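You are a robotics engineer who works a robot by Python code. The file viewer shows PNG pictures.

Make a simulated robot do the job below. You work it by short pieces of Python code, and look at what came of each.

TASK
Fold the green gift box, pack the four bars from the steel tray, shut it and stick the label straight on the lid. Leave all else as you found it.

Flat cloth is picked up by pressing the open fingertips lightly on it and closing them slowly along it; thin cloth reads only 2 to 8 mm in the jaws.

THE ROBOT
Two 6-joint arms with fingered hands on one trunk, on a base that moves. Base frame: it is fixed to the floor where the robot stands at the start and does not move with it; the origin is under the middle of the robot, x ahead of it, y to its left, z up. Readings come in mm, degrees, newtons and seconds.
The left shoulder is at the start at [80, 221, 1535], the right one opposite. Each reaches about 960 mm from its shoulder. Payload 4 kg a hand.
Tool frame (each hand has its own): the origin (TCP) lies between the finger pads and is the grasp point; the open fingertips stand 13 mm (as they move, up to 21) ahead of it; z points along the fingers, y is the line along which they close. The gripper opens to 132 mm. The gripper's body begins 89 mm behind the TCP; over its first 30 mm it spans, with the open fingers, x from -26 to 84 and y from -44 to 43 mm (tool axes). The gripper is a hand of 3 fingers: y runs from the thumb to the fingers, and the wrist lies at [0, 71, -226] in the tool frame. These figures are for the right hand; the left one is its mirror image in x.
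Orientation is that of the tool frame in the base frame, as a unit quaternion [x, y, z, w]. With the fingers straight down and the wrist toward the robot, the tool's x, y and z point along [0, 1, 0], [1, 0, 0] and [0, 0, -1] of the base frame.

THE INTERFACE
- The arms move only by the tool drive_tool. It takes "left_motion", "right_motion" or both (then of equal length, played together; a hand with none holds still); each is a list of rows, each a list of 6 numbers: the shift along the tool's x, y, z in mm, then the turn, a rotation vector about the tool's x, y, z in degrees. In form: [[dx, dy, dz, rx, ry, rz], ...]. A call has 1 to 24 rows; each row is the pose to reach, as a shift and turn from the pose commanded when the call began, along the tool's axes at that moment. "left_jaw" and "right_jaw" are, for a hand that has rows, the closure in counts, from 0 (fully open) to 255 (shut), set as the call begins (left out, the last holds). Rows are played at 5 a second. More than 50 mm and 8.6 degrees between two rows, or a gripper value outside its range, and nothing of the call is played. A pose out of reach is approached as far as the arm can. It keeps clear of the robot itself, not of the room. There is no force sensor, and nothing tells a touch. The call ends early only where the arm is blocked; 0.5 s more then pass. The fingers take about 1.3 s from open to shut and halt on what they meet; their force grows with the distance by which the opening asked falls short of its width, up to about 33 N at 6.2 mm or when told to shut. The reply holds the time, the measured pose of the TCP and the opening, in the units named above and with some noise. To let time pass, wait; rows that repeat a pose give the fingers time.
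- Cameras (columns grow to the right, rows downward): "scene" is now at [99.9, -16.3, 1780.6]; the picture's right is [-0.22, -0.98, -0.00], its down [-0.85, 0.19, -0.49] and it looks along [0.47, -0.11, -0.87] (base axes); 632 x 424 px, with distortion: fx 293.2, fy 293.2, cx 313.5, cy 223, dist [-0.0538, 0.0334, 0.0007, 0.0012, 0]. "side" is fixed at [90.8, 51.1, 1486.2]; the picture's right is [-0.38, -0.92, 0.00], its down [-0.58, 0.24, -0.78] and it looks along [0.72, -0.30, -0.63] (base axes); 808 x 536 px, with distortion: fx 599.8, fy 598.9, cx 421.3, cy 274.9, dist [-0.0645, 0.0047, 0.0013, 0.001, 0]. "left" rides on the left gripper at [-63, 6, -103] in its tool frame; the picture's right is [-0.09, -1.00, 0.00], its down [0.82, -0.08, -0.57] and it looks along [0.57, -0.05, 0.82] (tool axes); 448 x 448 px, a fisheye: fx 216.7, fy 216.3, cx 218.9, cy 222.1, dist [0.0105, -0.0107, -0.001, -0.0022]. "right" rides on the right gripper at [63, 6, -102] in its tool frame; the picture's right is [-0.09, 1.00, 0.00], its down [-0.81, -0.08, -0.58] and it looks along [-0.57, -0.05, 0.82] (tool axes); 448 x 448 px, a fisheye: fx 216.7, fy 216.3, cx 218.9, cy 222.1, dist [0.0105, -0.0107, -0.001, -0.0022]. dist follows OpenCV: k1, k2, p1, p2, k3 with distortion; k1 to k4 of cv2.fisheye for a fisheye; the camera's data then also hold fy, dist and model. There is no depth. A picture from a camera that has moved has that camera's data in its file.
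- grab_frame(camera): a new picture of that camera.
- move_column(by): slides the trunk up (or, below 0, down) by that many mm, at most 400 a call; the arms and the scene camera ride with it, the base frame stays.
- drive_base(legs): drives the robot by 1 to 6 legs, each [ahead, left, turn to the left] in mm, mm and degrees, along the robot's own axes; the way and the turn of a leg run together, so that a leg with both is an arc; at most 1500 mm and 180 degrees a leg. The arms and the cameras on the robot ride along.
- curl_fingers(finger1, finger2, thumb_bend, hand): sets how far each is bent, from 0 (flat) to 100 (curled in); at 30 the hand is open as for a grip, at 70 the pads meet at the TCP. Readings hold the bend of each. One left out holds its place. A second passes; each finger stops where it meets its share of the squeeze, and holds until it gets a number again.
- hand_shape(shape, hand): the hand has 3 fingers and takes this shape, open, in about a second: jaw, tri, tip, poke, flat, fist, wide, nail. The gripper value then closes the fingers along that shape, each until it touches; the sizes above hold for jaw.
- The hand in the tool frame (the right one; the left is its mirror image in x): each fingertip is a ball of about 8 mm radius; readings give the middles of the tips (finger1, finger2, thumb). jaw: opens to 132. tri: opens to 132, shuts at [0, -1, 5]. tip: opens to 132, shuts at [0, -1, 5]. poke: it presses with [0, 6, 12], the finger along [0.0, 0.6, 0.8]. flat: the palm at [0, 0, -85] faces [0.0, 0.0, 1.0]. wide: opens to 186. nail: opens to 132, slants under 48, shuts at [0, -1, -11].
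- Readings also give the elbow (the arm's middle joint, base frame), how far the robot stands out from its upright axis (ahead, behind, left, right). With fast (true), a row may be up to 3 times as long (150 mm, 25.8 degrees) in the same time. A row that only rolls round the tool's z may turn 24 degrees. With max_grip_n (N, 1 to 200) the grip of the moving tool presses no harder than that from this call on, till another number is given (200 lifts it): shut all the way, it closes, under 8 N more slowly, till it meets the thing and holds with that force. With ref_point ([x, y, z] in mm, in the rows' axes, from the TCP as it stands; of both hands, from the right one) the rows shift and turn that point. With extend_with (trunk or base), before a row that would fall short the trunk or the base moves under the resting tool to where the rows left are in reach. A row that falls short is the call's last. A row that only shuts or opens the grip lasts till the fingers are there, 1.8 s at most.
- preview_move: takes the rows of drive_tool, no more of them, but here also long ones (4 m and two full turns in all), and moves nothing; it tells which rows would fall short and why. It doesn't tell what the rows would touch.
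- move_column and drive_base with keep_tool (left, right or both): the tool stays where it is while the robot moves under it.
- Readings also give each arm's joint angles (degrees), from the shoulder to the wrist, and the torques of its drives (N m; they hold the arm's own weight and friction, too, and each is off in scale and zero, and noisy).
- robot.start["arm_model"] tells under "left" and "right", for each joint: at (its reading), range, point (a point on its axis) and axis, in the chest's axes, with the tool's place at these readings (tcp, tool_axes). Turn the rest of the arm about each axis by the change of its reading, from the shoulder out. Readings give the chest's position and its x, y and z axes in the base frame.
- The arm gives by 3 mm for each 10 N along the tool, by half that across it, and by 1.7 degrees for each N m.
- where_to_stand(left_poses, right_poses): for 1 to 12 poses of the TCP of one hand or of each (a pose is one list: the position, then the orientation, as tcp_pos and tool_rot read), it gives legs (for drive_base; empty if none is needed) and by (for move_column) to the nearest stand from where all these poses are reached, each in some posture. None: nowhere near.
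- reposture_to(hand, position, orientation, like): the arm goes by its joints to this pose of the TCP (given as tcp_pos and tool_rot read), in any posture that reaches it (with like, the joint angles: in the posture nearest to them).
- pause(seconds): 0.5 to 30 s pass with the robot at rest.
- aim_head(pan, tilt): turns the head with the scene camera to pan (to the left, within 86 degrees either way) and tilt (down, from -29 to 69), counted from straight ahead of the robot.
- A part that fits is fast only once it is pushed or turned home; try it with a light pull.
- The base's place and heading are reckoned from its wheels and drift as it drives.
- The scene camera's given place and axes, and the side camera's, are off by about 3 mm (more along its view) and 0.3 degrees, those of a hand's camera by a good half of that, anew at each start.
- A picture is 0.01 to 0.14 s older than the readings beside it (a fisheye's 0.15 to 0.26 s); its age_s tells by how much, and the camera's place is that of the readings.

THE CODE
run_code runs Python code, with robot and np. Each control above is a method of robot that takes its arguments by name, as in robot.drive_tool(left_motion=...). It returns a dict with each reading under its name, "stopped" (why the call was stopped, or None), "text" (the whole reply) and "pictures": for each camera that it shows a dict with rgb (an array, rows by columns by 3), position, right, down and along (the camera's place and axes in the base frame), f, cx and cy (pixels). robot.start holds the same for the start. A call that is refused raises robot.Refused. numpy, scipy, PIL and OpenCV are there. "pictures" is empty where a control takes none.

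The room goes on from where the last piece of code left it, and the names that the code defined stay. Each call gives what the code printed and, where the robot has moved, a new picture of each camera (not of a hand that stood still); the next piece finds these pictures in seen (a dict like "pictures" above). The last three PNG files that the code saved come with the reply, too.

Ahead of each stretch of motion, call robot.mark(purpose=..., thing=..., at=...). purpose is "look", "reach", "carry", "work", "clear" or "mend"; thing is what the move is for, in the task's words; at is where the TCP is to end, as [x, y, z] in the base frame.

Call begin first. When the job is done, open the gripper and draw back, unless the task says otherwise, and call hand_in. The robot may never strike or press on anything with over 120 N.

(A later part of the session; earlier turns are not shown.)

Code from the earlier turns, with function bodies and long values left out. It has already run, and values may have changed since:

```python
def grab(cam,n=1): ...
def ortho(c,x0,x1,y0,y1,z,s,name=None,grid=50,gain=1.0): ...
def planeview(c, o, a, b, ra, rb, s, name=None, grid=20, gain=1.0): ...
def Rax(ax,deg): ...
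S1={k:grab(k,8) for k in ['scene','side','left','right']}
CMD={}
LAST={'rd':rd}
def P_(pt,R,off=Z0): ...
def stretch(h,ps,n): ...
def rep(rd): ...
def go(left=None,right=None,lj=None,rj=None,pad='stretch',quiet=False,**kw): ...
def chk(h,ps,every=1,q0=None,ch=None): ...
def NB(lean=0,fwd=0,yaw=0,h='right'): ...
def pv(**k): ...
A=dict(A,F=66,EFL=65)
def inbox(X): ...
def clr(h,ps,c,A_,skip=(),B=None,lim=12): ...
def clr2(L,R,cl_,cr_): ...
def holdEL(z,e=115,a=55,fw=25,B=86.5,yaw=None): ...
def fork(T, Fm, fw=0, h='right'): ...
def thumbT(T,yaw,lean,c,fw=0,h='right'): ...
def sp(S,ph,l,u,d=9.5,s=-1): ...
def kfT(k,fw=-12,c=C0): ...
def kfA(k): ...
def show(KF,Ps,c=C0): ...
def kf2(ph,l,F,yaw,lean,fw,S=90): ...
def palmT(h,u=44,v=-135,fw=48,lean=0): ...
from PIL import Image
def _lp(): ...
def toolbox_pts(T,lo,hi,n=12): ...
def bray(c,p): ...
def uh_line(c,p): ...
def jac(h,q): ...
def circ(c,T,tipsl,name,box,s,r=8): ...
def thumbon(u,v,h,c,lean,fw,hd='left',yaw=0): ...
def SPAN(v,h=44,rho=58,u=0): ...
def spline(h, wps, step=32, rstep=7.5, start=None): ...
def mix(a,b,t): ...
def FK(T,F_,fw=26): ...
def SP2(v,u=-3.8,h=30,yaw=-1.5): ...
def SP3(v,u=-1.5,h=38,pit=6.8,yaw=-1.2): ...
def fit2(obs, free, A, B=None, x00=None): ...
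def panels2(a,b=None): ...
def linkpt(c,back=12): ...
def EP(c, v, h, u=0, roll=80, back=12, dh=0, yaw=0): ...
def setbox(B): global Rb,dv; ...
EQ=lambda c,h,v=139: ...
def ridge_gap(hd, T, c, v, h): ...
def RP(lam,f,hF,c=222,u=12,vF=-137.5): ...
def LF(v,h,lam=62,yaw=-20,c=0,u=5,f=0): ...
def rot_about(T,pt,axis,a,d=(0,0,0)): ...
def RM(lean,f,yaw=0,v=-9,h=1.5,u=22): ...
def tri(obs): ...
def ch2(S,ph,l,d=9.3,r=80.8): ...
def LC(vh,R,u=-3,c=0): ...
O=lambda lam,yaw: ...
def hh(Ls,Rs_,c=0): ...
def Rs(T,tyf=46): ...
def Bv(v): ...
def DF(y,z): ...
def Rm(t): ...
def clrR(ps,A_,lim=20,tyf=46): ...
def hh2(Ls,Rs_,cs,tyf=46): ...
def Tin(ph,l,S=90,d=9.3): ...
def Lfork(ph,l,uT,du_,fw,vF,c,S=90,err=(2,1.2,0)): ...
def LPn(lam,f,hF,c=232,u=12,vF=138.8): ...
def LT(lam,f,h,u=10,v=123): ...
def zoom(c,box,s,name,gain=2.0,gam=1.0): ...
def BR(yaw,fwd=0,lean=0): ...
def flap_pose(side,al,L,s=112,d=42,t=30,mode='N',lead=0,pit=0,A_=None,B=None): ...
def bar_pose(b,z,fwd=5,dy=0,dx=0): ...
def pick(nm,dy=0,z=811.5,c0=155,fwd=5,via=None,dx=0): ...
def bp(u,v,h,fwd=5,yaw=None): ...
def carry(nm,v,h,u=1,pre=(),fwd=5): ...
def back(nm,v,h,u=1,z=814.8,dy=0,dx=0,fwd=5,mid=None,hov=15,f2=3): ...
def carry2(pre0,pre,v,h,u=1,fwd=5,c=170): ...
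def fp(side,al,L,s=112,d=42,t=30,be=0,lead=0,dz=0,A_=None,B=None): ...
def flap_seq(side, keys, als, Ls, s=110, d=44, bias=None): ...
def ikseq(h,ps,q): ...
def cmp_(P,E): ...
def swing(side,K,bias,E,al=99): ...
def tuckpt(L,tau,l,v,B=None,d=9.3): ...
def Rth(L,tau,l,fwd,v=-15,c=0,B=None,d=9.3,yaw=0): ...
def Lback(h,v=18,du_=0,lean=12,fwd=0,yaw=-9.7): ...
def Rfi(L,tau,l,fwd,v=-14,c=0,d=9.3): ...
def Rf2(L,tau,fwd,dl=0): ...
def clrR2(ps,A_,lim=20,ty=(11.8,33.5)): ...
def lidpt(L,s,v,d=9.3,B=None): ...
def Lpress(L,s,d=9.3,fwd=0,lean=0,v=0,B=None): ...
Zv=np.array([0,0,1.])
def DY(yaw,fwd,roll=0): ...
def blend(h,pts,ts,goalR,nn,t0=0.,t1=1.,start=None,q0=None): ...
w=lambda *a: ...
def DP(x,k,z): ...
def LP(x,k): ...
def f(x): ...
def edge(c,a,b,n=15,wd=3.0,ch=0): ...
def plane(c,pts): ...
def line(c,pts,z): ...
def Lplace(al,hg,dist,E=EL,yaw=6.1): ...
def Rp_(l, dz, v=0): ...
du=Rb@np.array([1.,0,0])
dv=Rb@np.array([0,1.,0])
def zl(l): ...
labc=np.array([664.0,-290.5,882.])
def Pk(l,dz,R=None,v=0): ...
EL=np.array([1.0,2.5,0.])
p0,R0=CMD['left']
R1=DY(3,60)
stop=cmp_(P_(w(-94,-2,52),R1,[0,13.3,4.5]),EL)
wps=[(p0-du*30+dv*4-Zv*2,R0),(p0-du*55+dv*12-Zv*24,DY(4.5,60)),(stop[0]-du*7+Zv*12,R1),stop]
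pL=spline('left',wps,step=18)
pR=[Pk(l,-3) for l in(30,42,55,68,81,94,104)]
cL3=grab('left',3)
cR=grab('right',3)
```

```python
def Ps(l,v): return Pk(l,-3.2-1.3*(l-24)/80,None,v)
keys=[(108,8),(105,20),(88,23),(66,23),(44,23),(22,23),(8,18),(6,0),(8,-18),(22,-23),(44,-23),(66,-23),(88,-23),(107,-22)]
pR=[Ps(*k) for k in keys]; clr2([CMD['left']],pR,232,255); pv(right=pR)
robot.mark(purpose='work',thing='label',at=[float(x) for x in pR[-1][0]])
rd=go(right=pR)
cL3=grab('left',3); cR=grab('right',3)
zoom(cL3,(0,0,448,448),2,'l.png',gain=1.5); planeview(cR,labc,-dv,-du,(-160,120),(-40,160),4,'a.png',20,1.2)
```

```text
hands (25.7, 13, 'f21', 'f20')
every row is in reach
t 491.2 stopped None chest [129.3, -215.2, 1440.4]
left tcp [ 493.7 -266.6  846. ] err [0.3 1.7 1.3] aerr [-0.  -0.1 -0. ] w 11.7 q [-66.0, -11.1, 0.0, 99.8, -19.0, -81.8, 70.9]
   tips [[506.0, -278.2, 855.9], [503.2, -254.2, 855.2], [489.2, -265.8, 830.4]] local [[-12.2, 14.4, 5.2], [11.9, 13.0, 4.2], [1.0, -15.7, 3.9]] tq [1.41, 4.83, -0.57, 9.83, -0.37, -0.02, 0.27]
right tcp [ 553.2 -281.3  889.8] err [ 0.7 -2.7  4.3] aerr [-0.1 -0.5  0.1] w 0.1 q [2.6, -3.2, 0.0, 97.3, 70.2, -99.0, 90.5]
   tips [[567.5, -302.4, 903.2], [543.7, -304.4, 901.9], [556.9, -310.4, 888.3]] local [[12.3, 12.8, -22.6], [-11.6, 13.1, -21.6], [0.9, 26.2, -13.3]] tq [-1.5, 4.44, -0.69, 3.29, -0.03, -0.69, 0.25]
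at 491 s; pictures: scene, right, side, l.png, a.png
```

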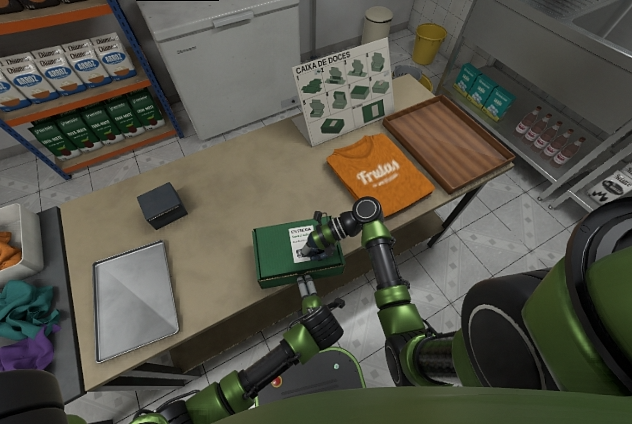

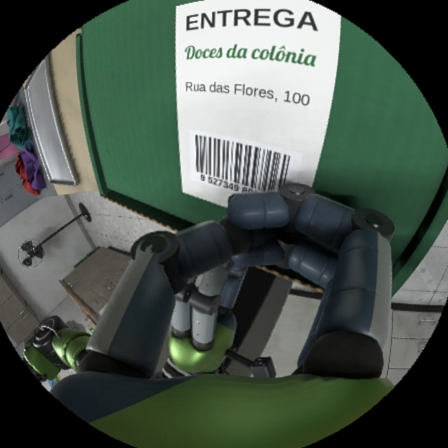

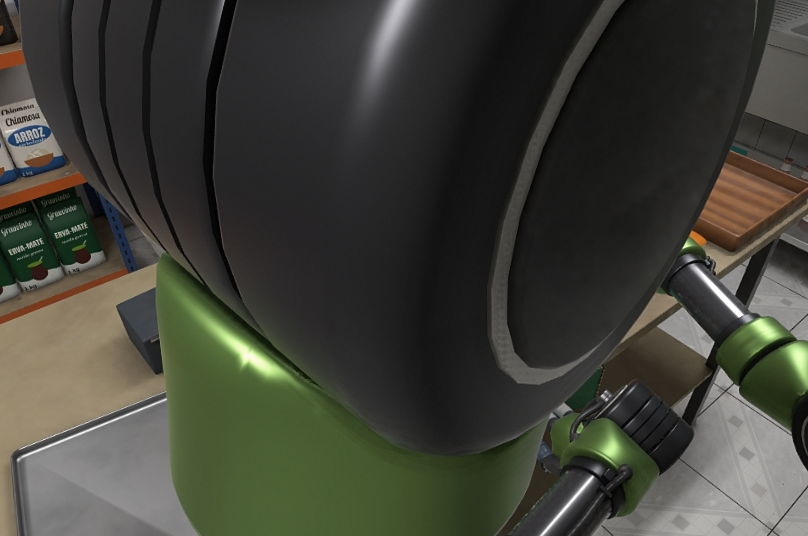

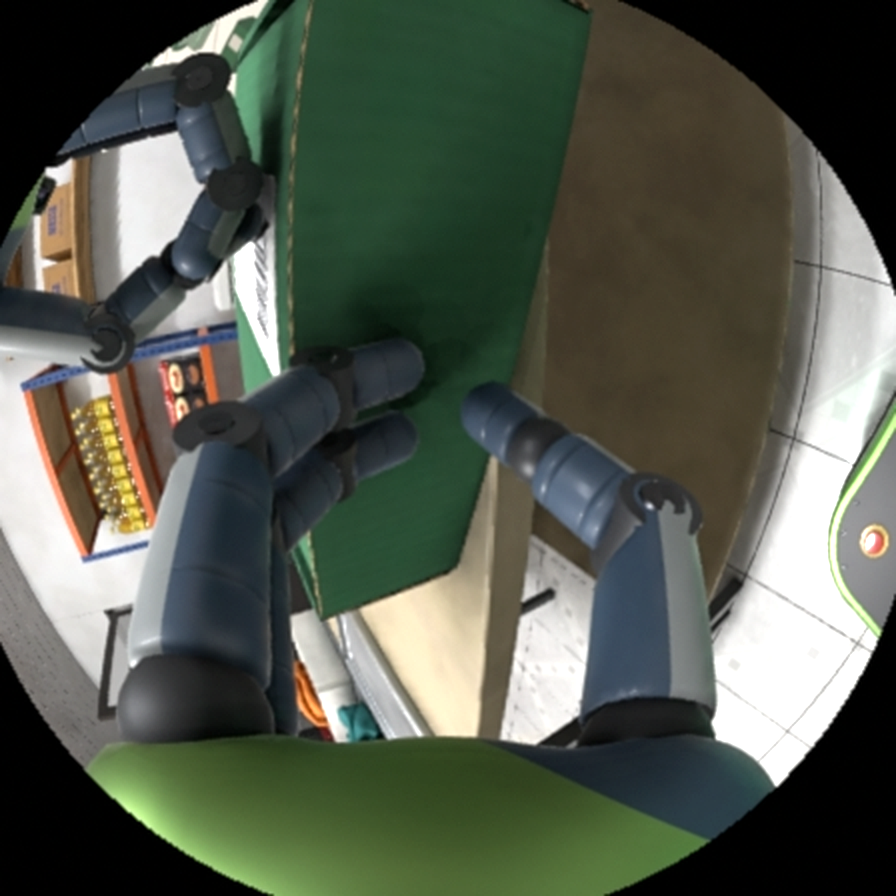

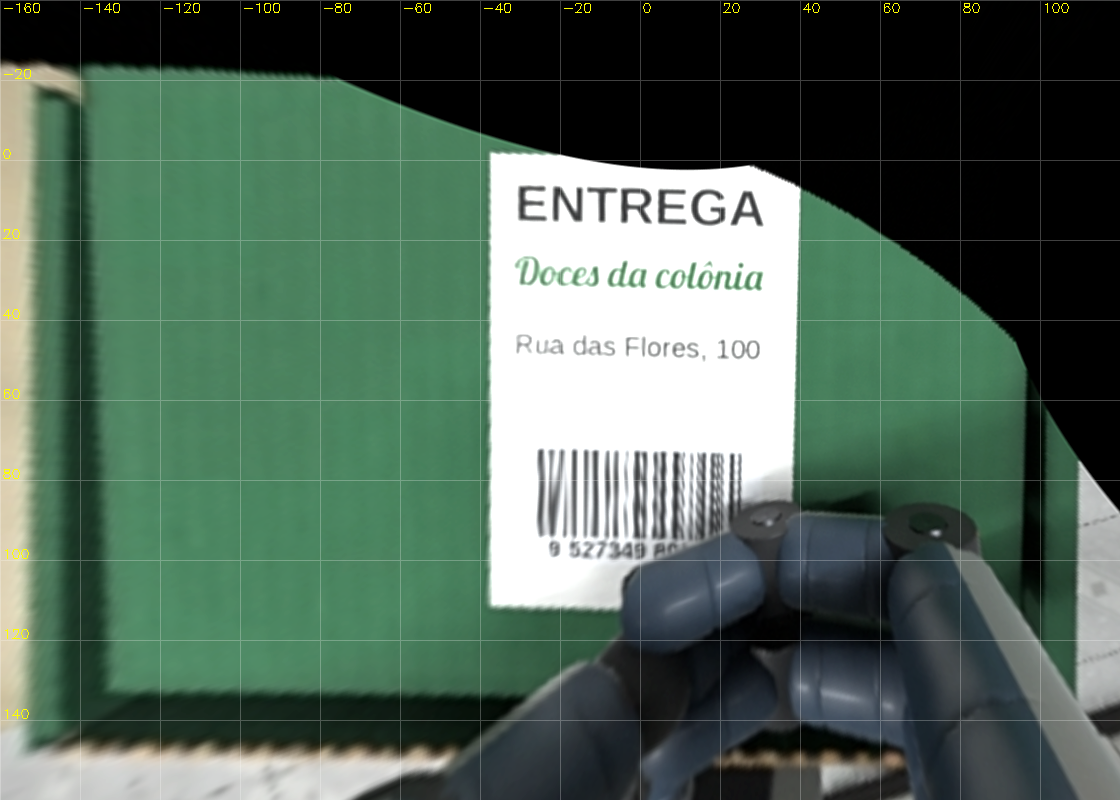

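```python
pr,Rr_=CMD['right']; p0,R0=CMD['left']; dp=Rax([0,0,1],5)@np.array([1.,0,0])
pL=[(p0+dp*d,R0) for d in(0,0,2,7,15,25,36,47,57,65,70,72)]
pR=[(pr+Zv*6,Rr_),(pr+Zv*18,Rr_)]; pR+=stretch('right',spline('right',[(pr+np.array([30,-15,60.]),Rr_),(np.array([655,-335,1005.]),NB(25,0,7,'right'))],step=16,start=pR[-1]),10) if False else []
tail=spline('right',[(pr+np.array([30,-15,60.]),Rr_),(np.array([655,-335,1005.]),NB(25,0,7,'right'))],step=17,start=pR[-1]); pR+=tail; print(len(pR))
pR+=[pR[-1]]*(len(pL)-len(pR)); clr2(pL,pR,232,255); chk('right',pR); chk('left',pL); pv(left=pL,right=pR)
robot.mark(purpose='mend',thing='green gift box',at=[float(x) for x in pL[-1][0]])
rd=go(left=pL,right=pR)
cL3=grab('left',3); cR=grab('right',3); cS=grab('scene',4)
zoom(cL3,(0,0,448,448),2,'l.png',gain=1.5); ortho(cS,480,860,-480,-60,801,2.7,'b.png',20,1.3); zoom(cR,(0,0,448,448),2,'r.png',gain=1.3)
```

```text
11
hands (27.6, 0, 'f21', 'f20')
right 12 rows; worst 0.0 qmin [   2.3   -2.5    0.    95.6   70.1 -109.8   91.1] qmax [  6.8  15.6   0.  100.   72.1 -99.  105. ] end [   6.8   15.6    0.    95.6   70.1 -109.8  105. ]
left 12 rows; worst 0.0 qmin [-65.5 -10.4   0.   94.5 -18.7 -81.6  59.3] qmax [-54.   -5.8   0.   99.  -17.  -78.3  70.5] end [-54.   -5.8   0.   94.5 -17.  -78.3  59.3]
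every row is in reach
t 494.2 stopped None chest [130.6, -216.2, 1439.5]
left tcp [ 565.6 -262.   844.3] err [ 0.4  0.  -0.4] aerr [ 0.  -0.1 -0.1] w 11.8 q [-54.3, -6.6, 0.0, 95.5, -17.3, -78.3, 59.5]
   tips [[577.9, -273.6, 854.2], [575.1, -249.6, 853.5], [561.1, -261.2, 828.7]] local [[-12.2, 14.4, 5.2], [11.9, 13.0, 4.2], [1.0, -15.7, 3.9]] tq [3.04, 6.34, -0.79, 9.21, -0.37, 0.16, 0.23]
right tcp [ 653.8 -336.8 1003.9] err [-1.2 -1.8 -1.1] aerr [ 0.1  0.1 -0.1] w 0.1 q [7.2, 14.7, 0.0, 97.2, 70.4, -110.2, 105.5]
   tips [[668.1, -356.7, 1018.9], [644.3, -358.8, 1017.9], [656.4, -366.5, 1006.4]] local [[12.3, 12.8, -22.6], [-11.6, 13.1, -21.6], [-0.2, 25.9, -14.9]] tq [-1.03, 14.68, -0.56, 5.39, 0.85, 0.27, -0.11]
at 494 s; pictures: scene, right, left, side, l.png, b.png, r.png
```

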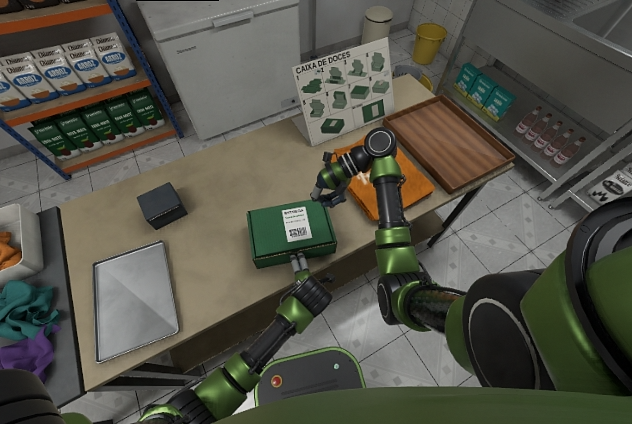

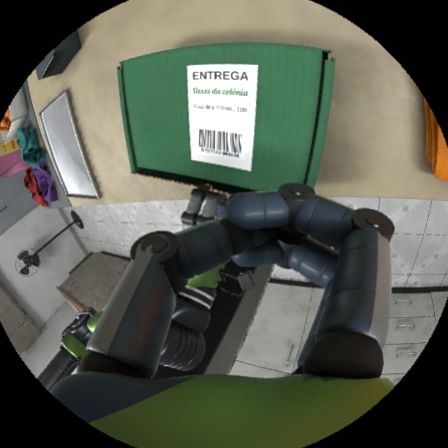

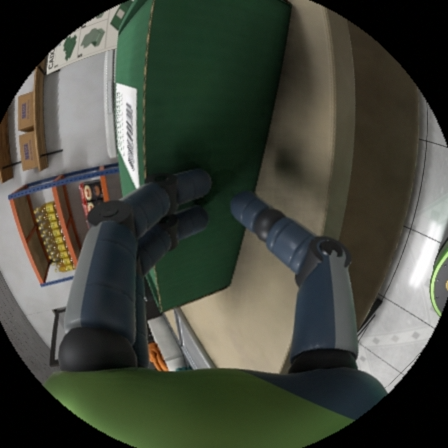

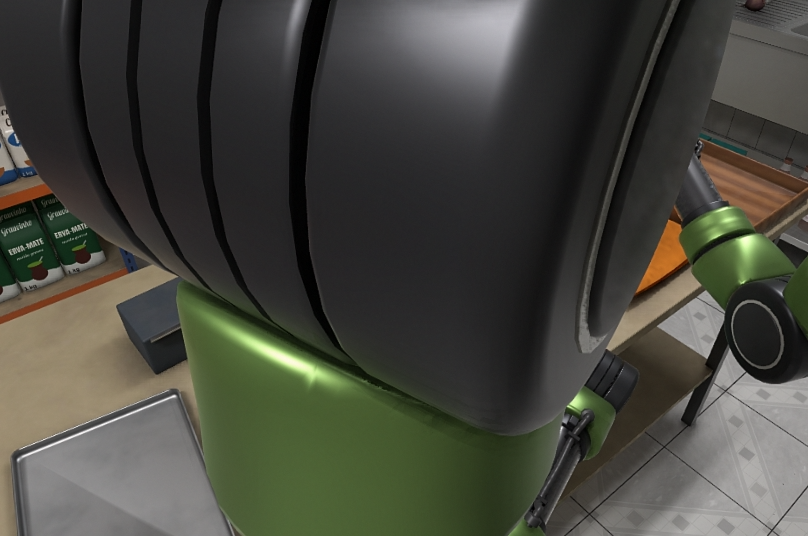

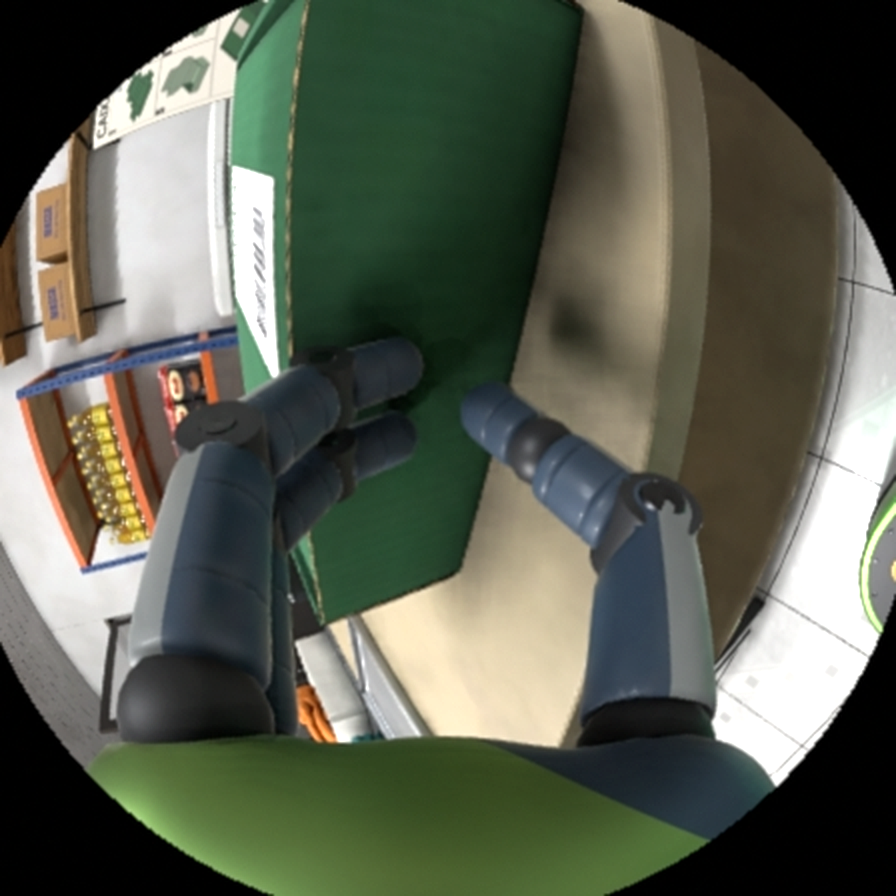

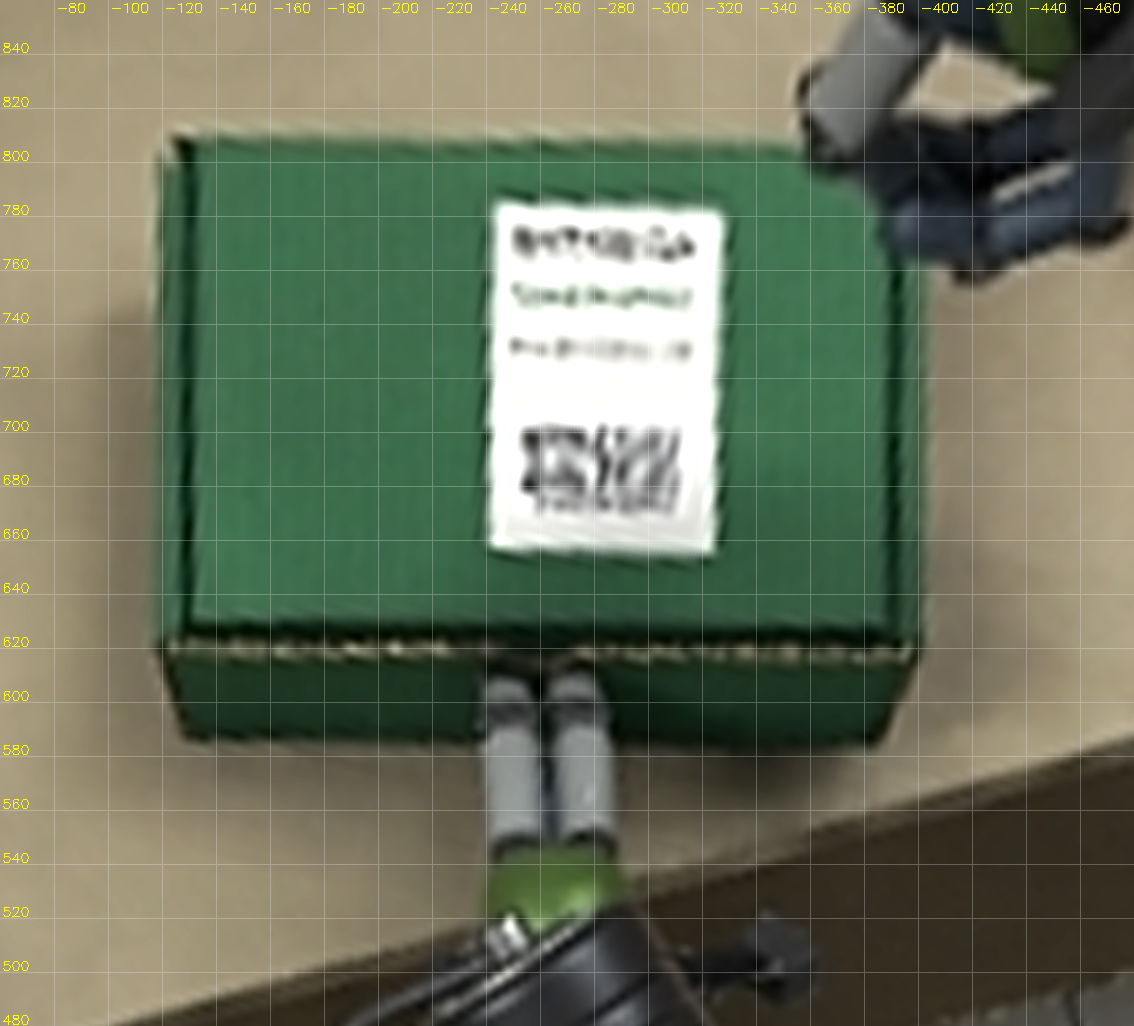

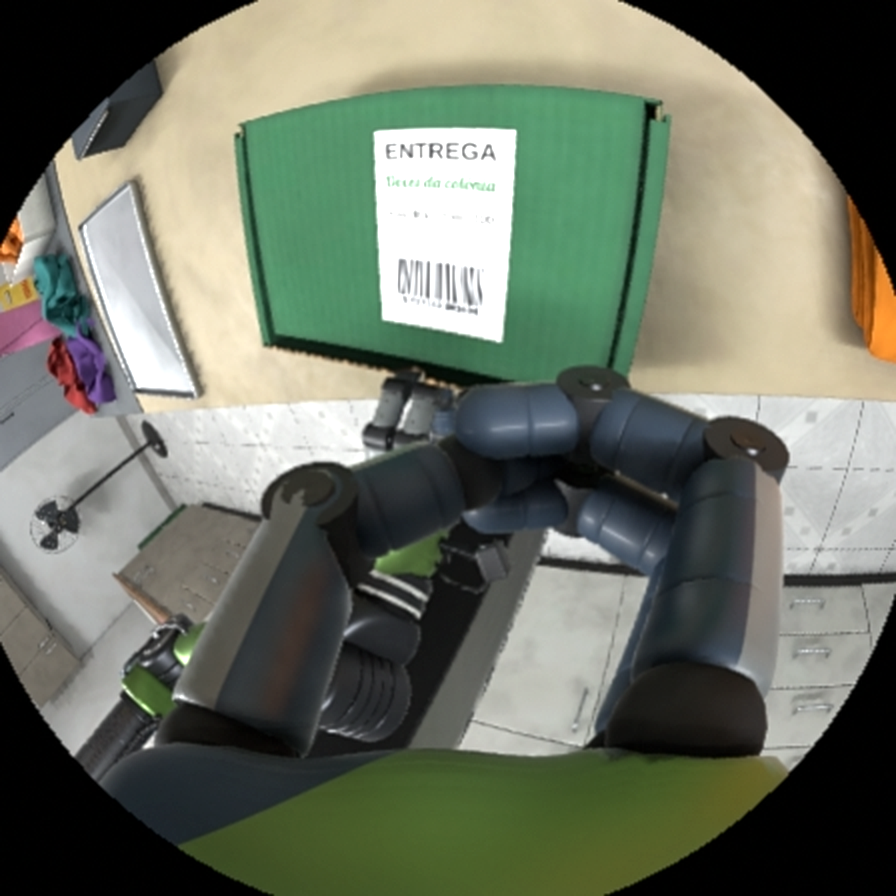

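```python
cRf=grab('right',4)
p0,R0=CMD['left']; pr,Rr_=CMD['right']
endL=(np.array([520,-60,1000.]),DY(8,62))
pL=spline('left',[(p0-dp*28+Zv*10,R0),(p0-dp*50+np.array([0,30,62.]),R0),endL],step=32); print(len(pL),[p[0] for p in pL])
pR=stretch('right',spline('right',[(np.array([600,-420,1030.]),NB(18,12,7,'right'))],step=14),len(pL))
clr2(pL,pR,100,100); chk('left',pL); chk('right',pR); pv(left=pL,right=pR)
robot.mark(purpose='clear',thing='green gift box',at=[float(x) for x in endL[0]])
k=next(i for i,p in enumerate(pL) if p[0][2]>895)+1
rd=go(left=pL[:k],right=pR[:k],quiet=True)
rd=go(left=pL[k:],right=pR[k:],lj=0,quiet=True)
rd=robot.hand_shape(shape='jaw',hand='right'); LAST['rd']=rd; rep(rd)
cS=grab('scene',6)
ortho(cRf,570,780,-410,-110,881,4,'a.png',20,1.1)
zoom(cS,(60,30,540,400),2,'s.png',gain=1.2); zoom(S1['scene'],(60,30,540,400),2,'s0.png',gain=1.2)
```

```text
9 [array([ 535.8, -264.4,  856.1]), array([ 520.7, -252.8,  883. ]), array([ 515.4, -233.7,  909.7]), array([ 515.4, -213.4,  929.6]), array([ 515.6, -189.6,  948.3]), array([ 516. , -162.5,  965.3]), array([ 516.8, -131.9,  979.9]), array([518.1, -97.7, 991.7]), array([ 520.,  -60., 1000.])]
hands (102.7, 0, 'wrist', 'arm')
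left 9 rows; worst 0.0 qmin [-59.8 -31.7   0.   99.1 -17.7 -94.3  36.8] qmax [-30.6  -8.4   0.  139.3 -13.6 -81.5  63. ] end [-30.6 -31.7   0.  139.3 -13.6 -90.3  36.8]
right 9 rows; worst 13.8 qmin [   7.8    4.1    0.    98.5   68.  -115.    96.9] qmax [  18.    14.3    0.   116.9   69.9 -110.8  104.8] end [  18.     4.1    0.   116.9   68.  -115.    96.9]
right hand would fall short: row 6, 7, 8, 9 (row 6: joint 5 at its end (1 is at the shoulder); short by 9.0 mm and 1.0 degrees; the last pose is in reach with the trunk moved by 100.0 mm; with extend_with the robot looks for a place from which the rows are in reach)
t 497.5 stopped None chest [130.9, -214.1, 1440.2]
left tcp [ 517.  -158.7  963.9] err [ -3.  -98.7 -36.1] aerr [ 0.   1.2 -2.6] w 131.2 q [-51.2, -22.5, 0.0, 128.4, -17.5, -94.0, 53.7]
   tips [[558.4, -167.2, 1025.7], [556.5, -143.4, 1026.6], [483.7, -161.5, 896.0]] local [[-12.2, 73.7, 5.2], [11.7, 74.6, 5.0], [0.1, -75.6, 3.9]] tq [1.47, 1.75, -0.74, 9.74, -0.21, 0.1, 0.26]
right tcp [ 622.  -388.9 1018.1] err [ 22.   31.1 -11.9] aerr [ 2.7  4.8 -0. ] w 129.7 q [13.8, 8.7, 0.0, 109.4, 69.6, -115.2, 101.1]
   tips [[643.2, -446.7, 988.7], [620.1, -449.1, 986.2], [613.5, -325.2, 1034.1]] local [[12.2, 66.7, 7.7], [-11.1, 66.9, 7.0], [-0.9, -65.7, 8.0]] tq [-0.78, 12.4, -0.68, 5.44, 0.74, 0.26, -0.12]
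at 498 s; pictures: scene, right, left, side, a.png, s.png, s0.png
```

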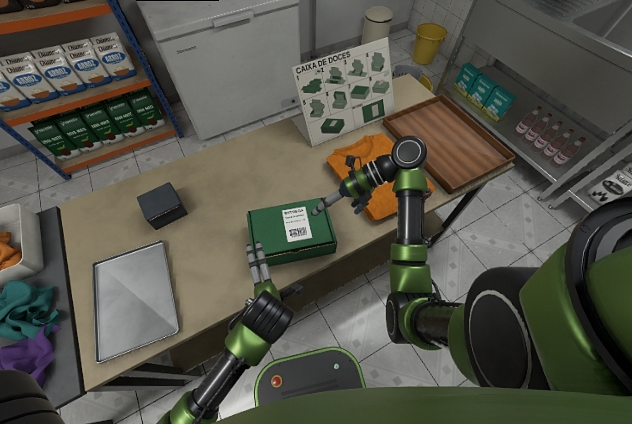

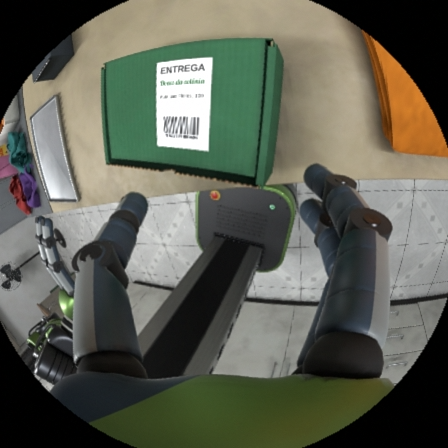

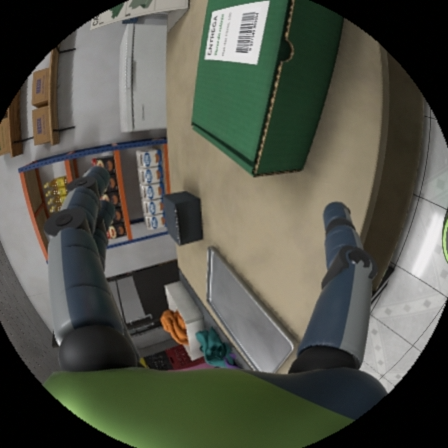

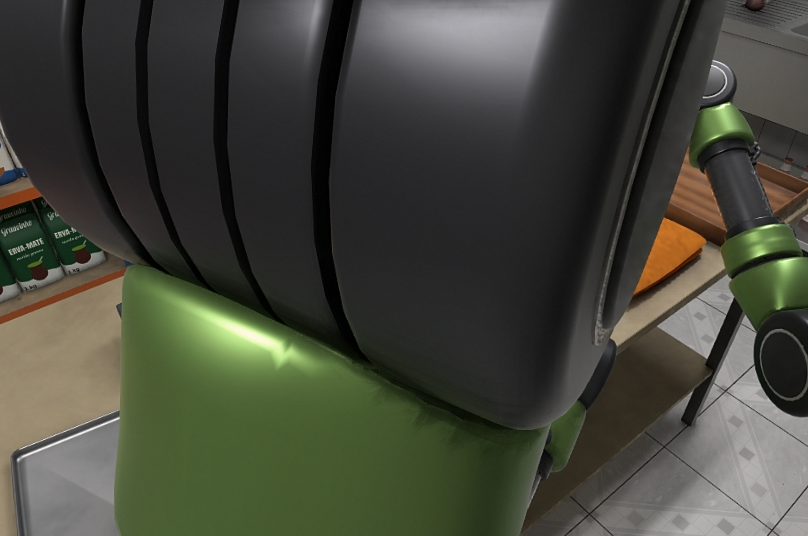

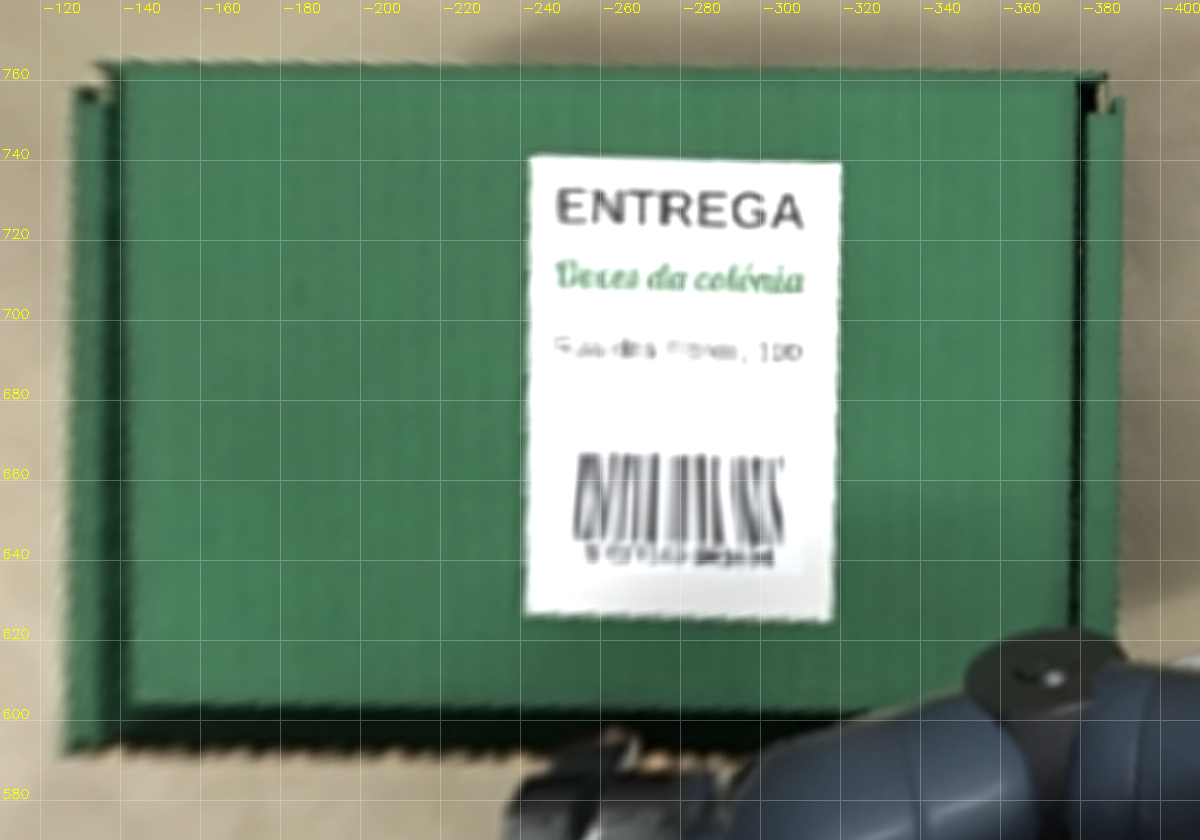

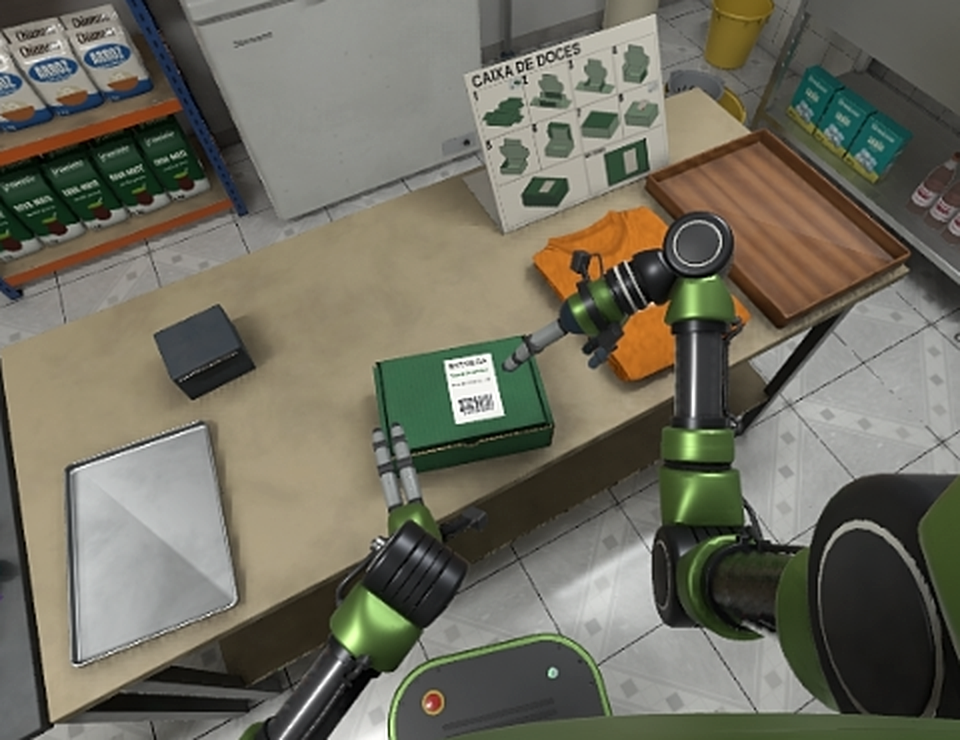

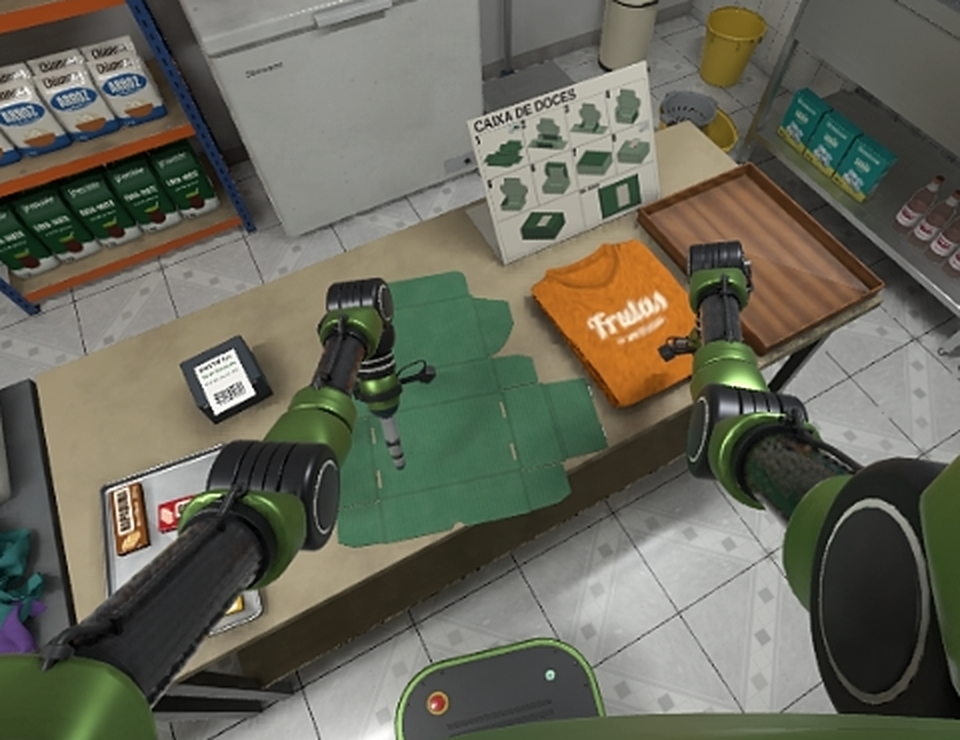

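```python
c0=grab('right',3)
rd=robot.pause(seconds=2); LAST['rd']=rd
c1=grab('right',4); cL3=grab('left',4); cS=grab('scene',6)
print('box region change',np.abs(c0['rgb'][30:190,100:290].astype(float)-c1['rgb'][30:190,100:290]).mean())
a=ortho(S1['scene'],380,1200,-1150,450,820,.75,None,100,1.2); b=ortho(cS,380,1200,-1150,450,820,.75,None,100,1.2)
Image.fromarray(np.vstack([a,b])).save('cmp.png')
zoom(c1,(90,25,300,200),5,'r.png',gain=1.5); zoom(cL3,(180,0,360,185),5,'l.png',gain=1.6)
```

```text
box region change 1.7724561403508772
at 500 s; pictures: scene, side, cmp.png, r.png, l.png
```

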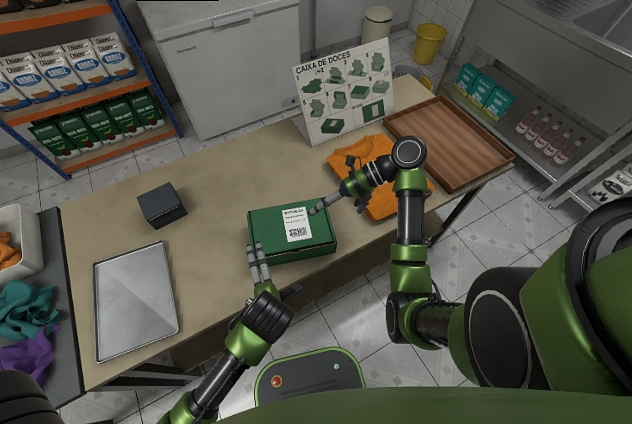

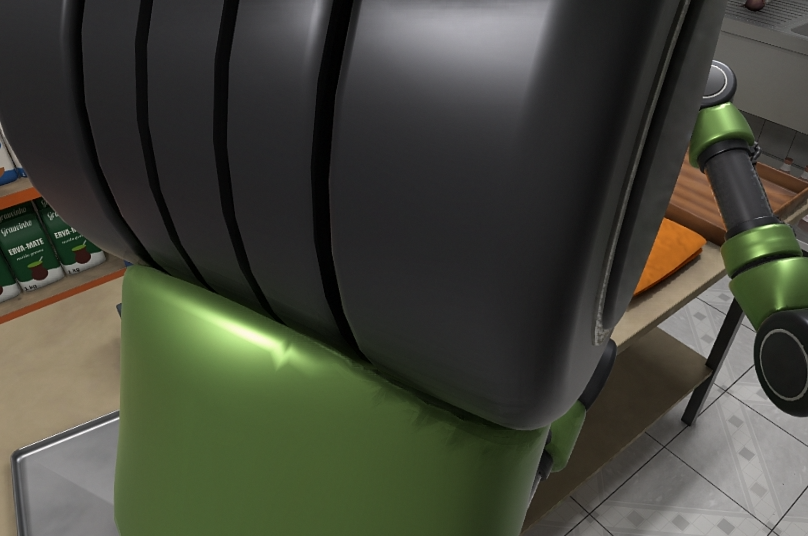

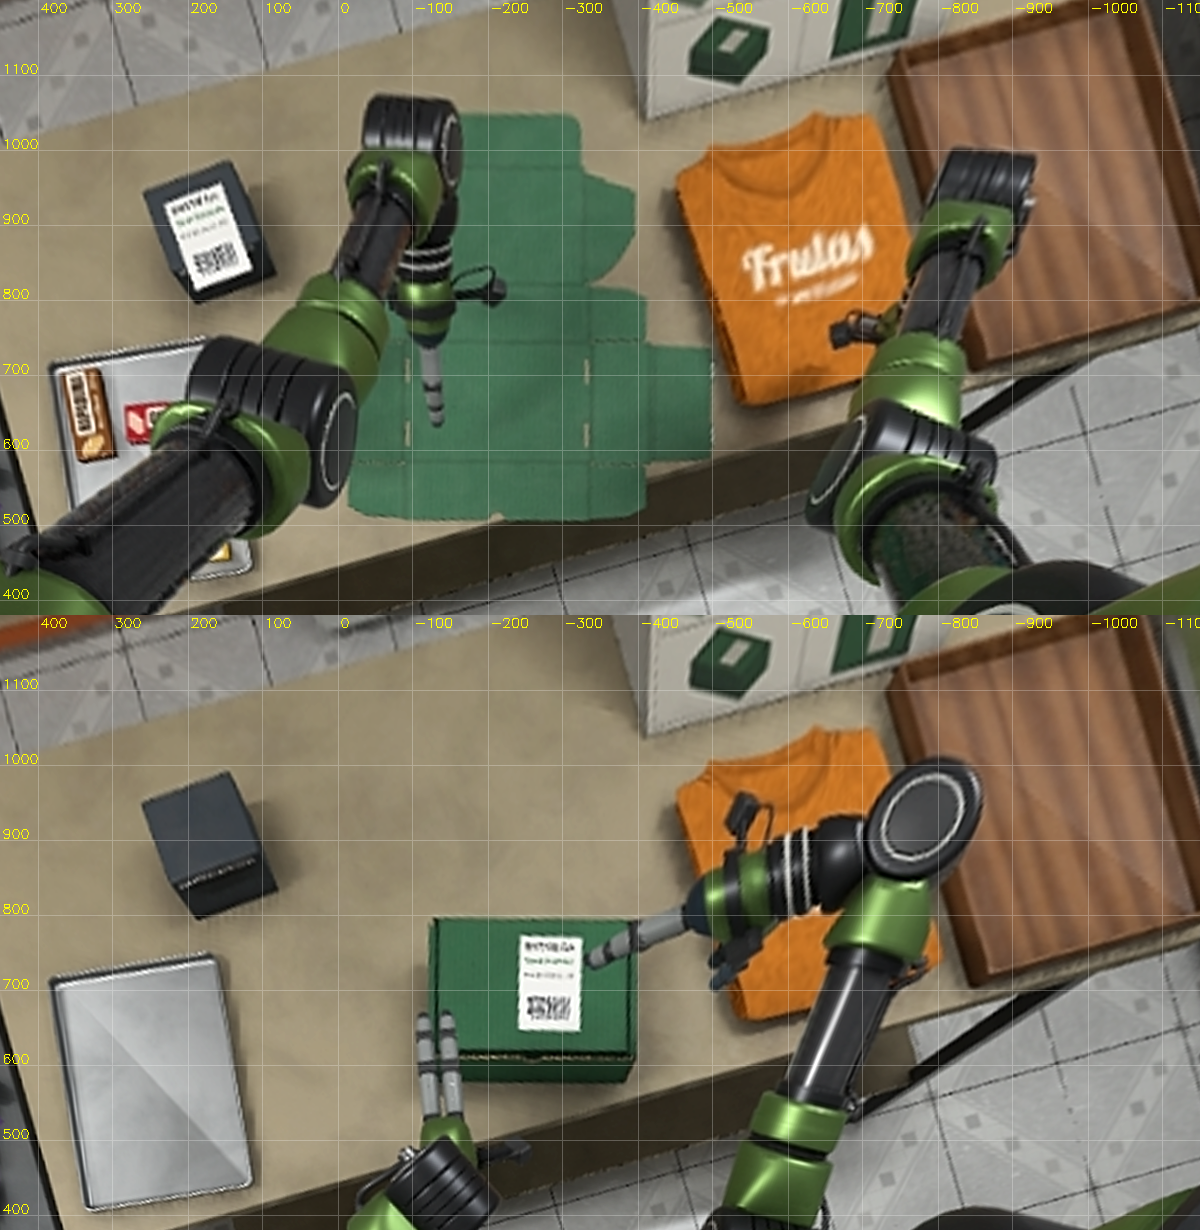

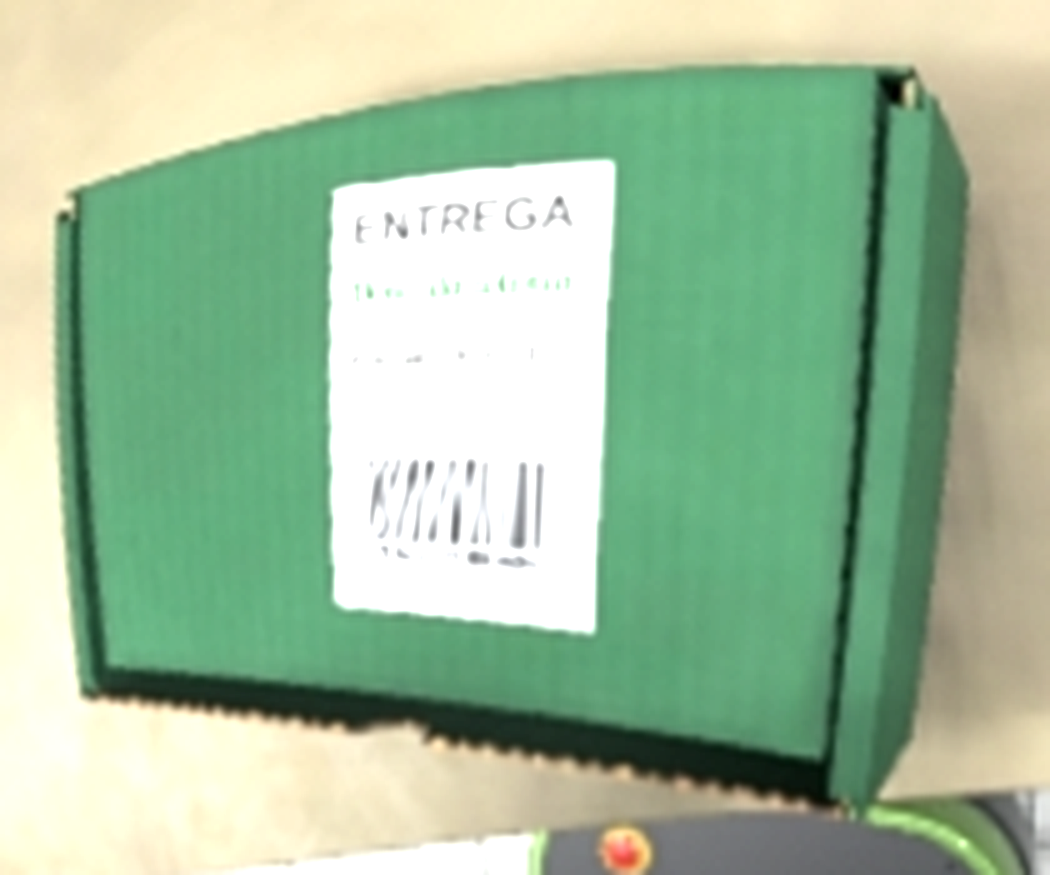

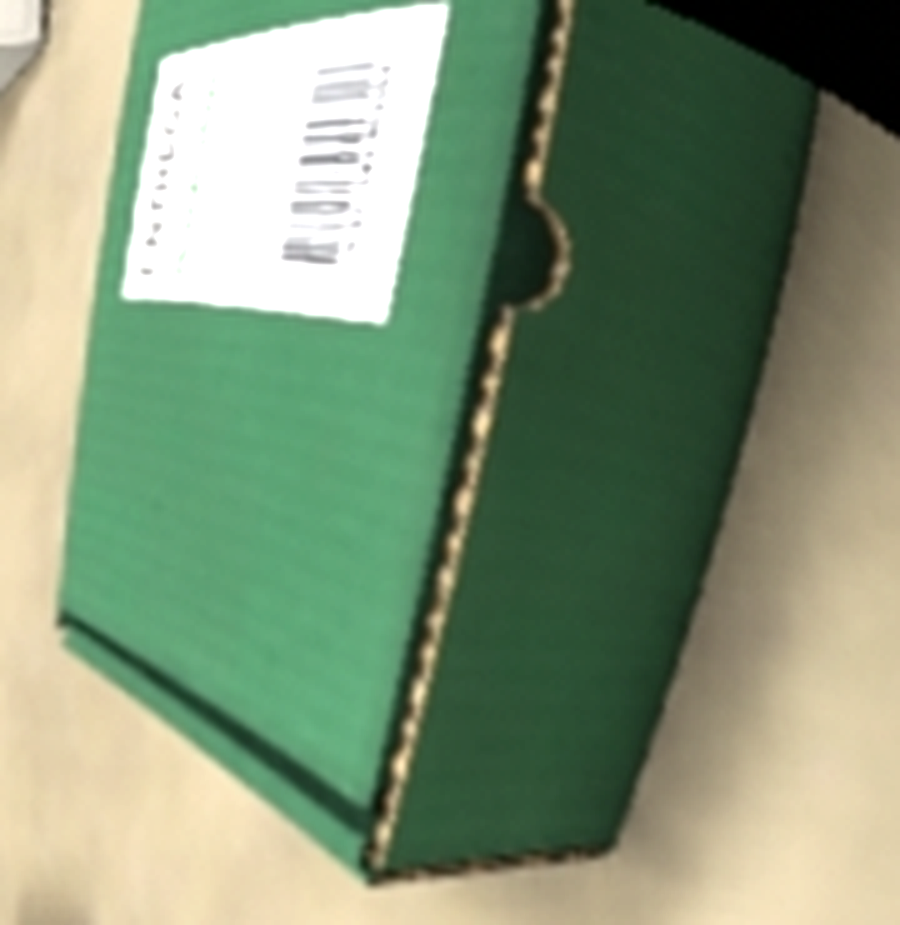

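Request:
hand_in()

```text
Handed in.
```

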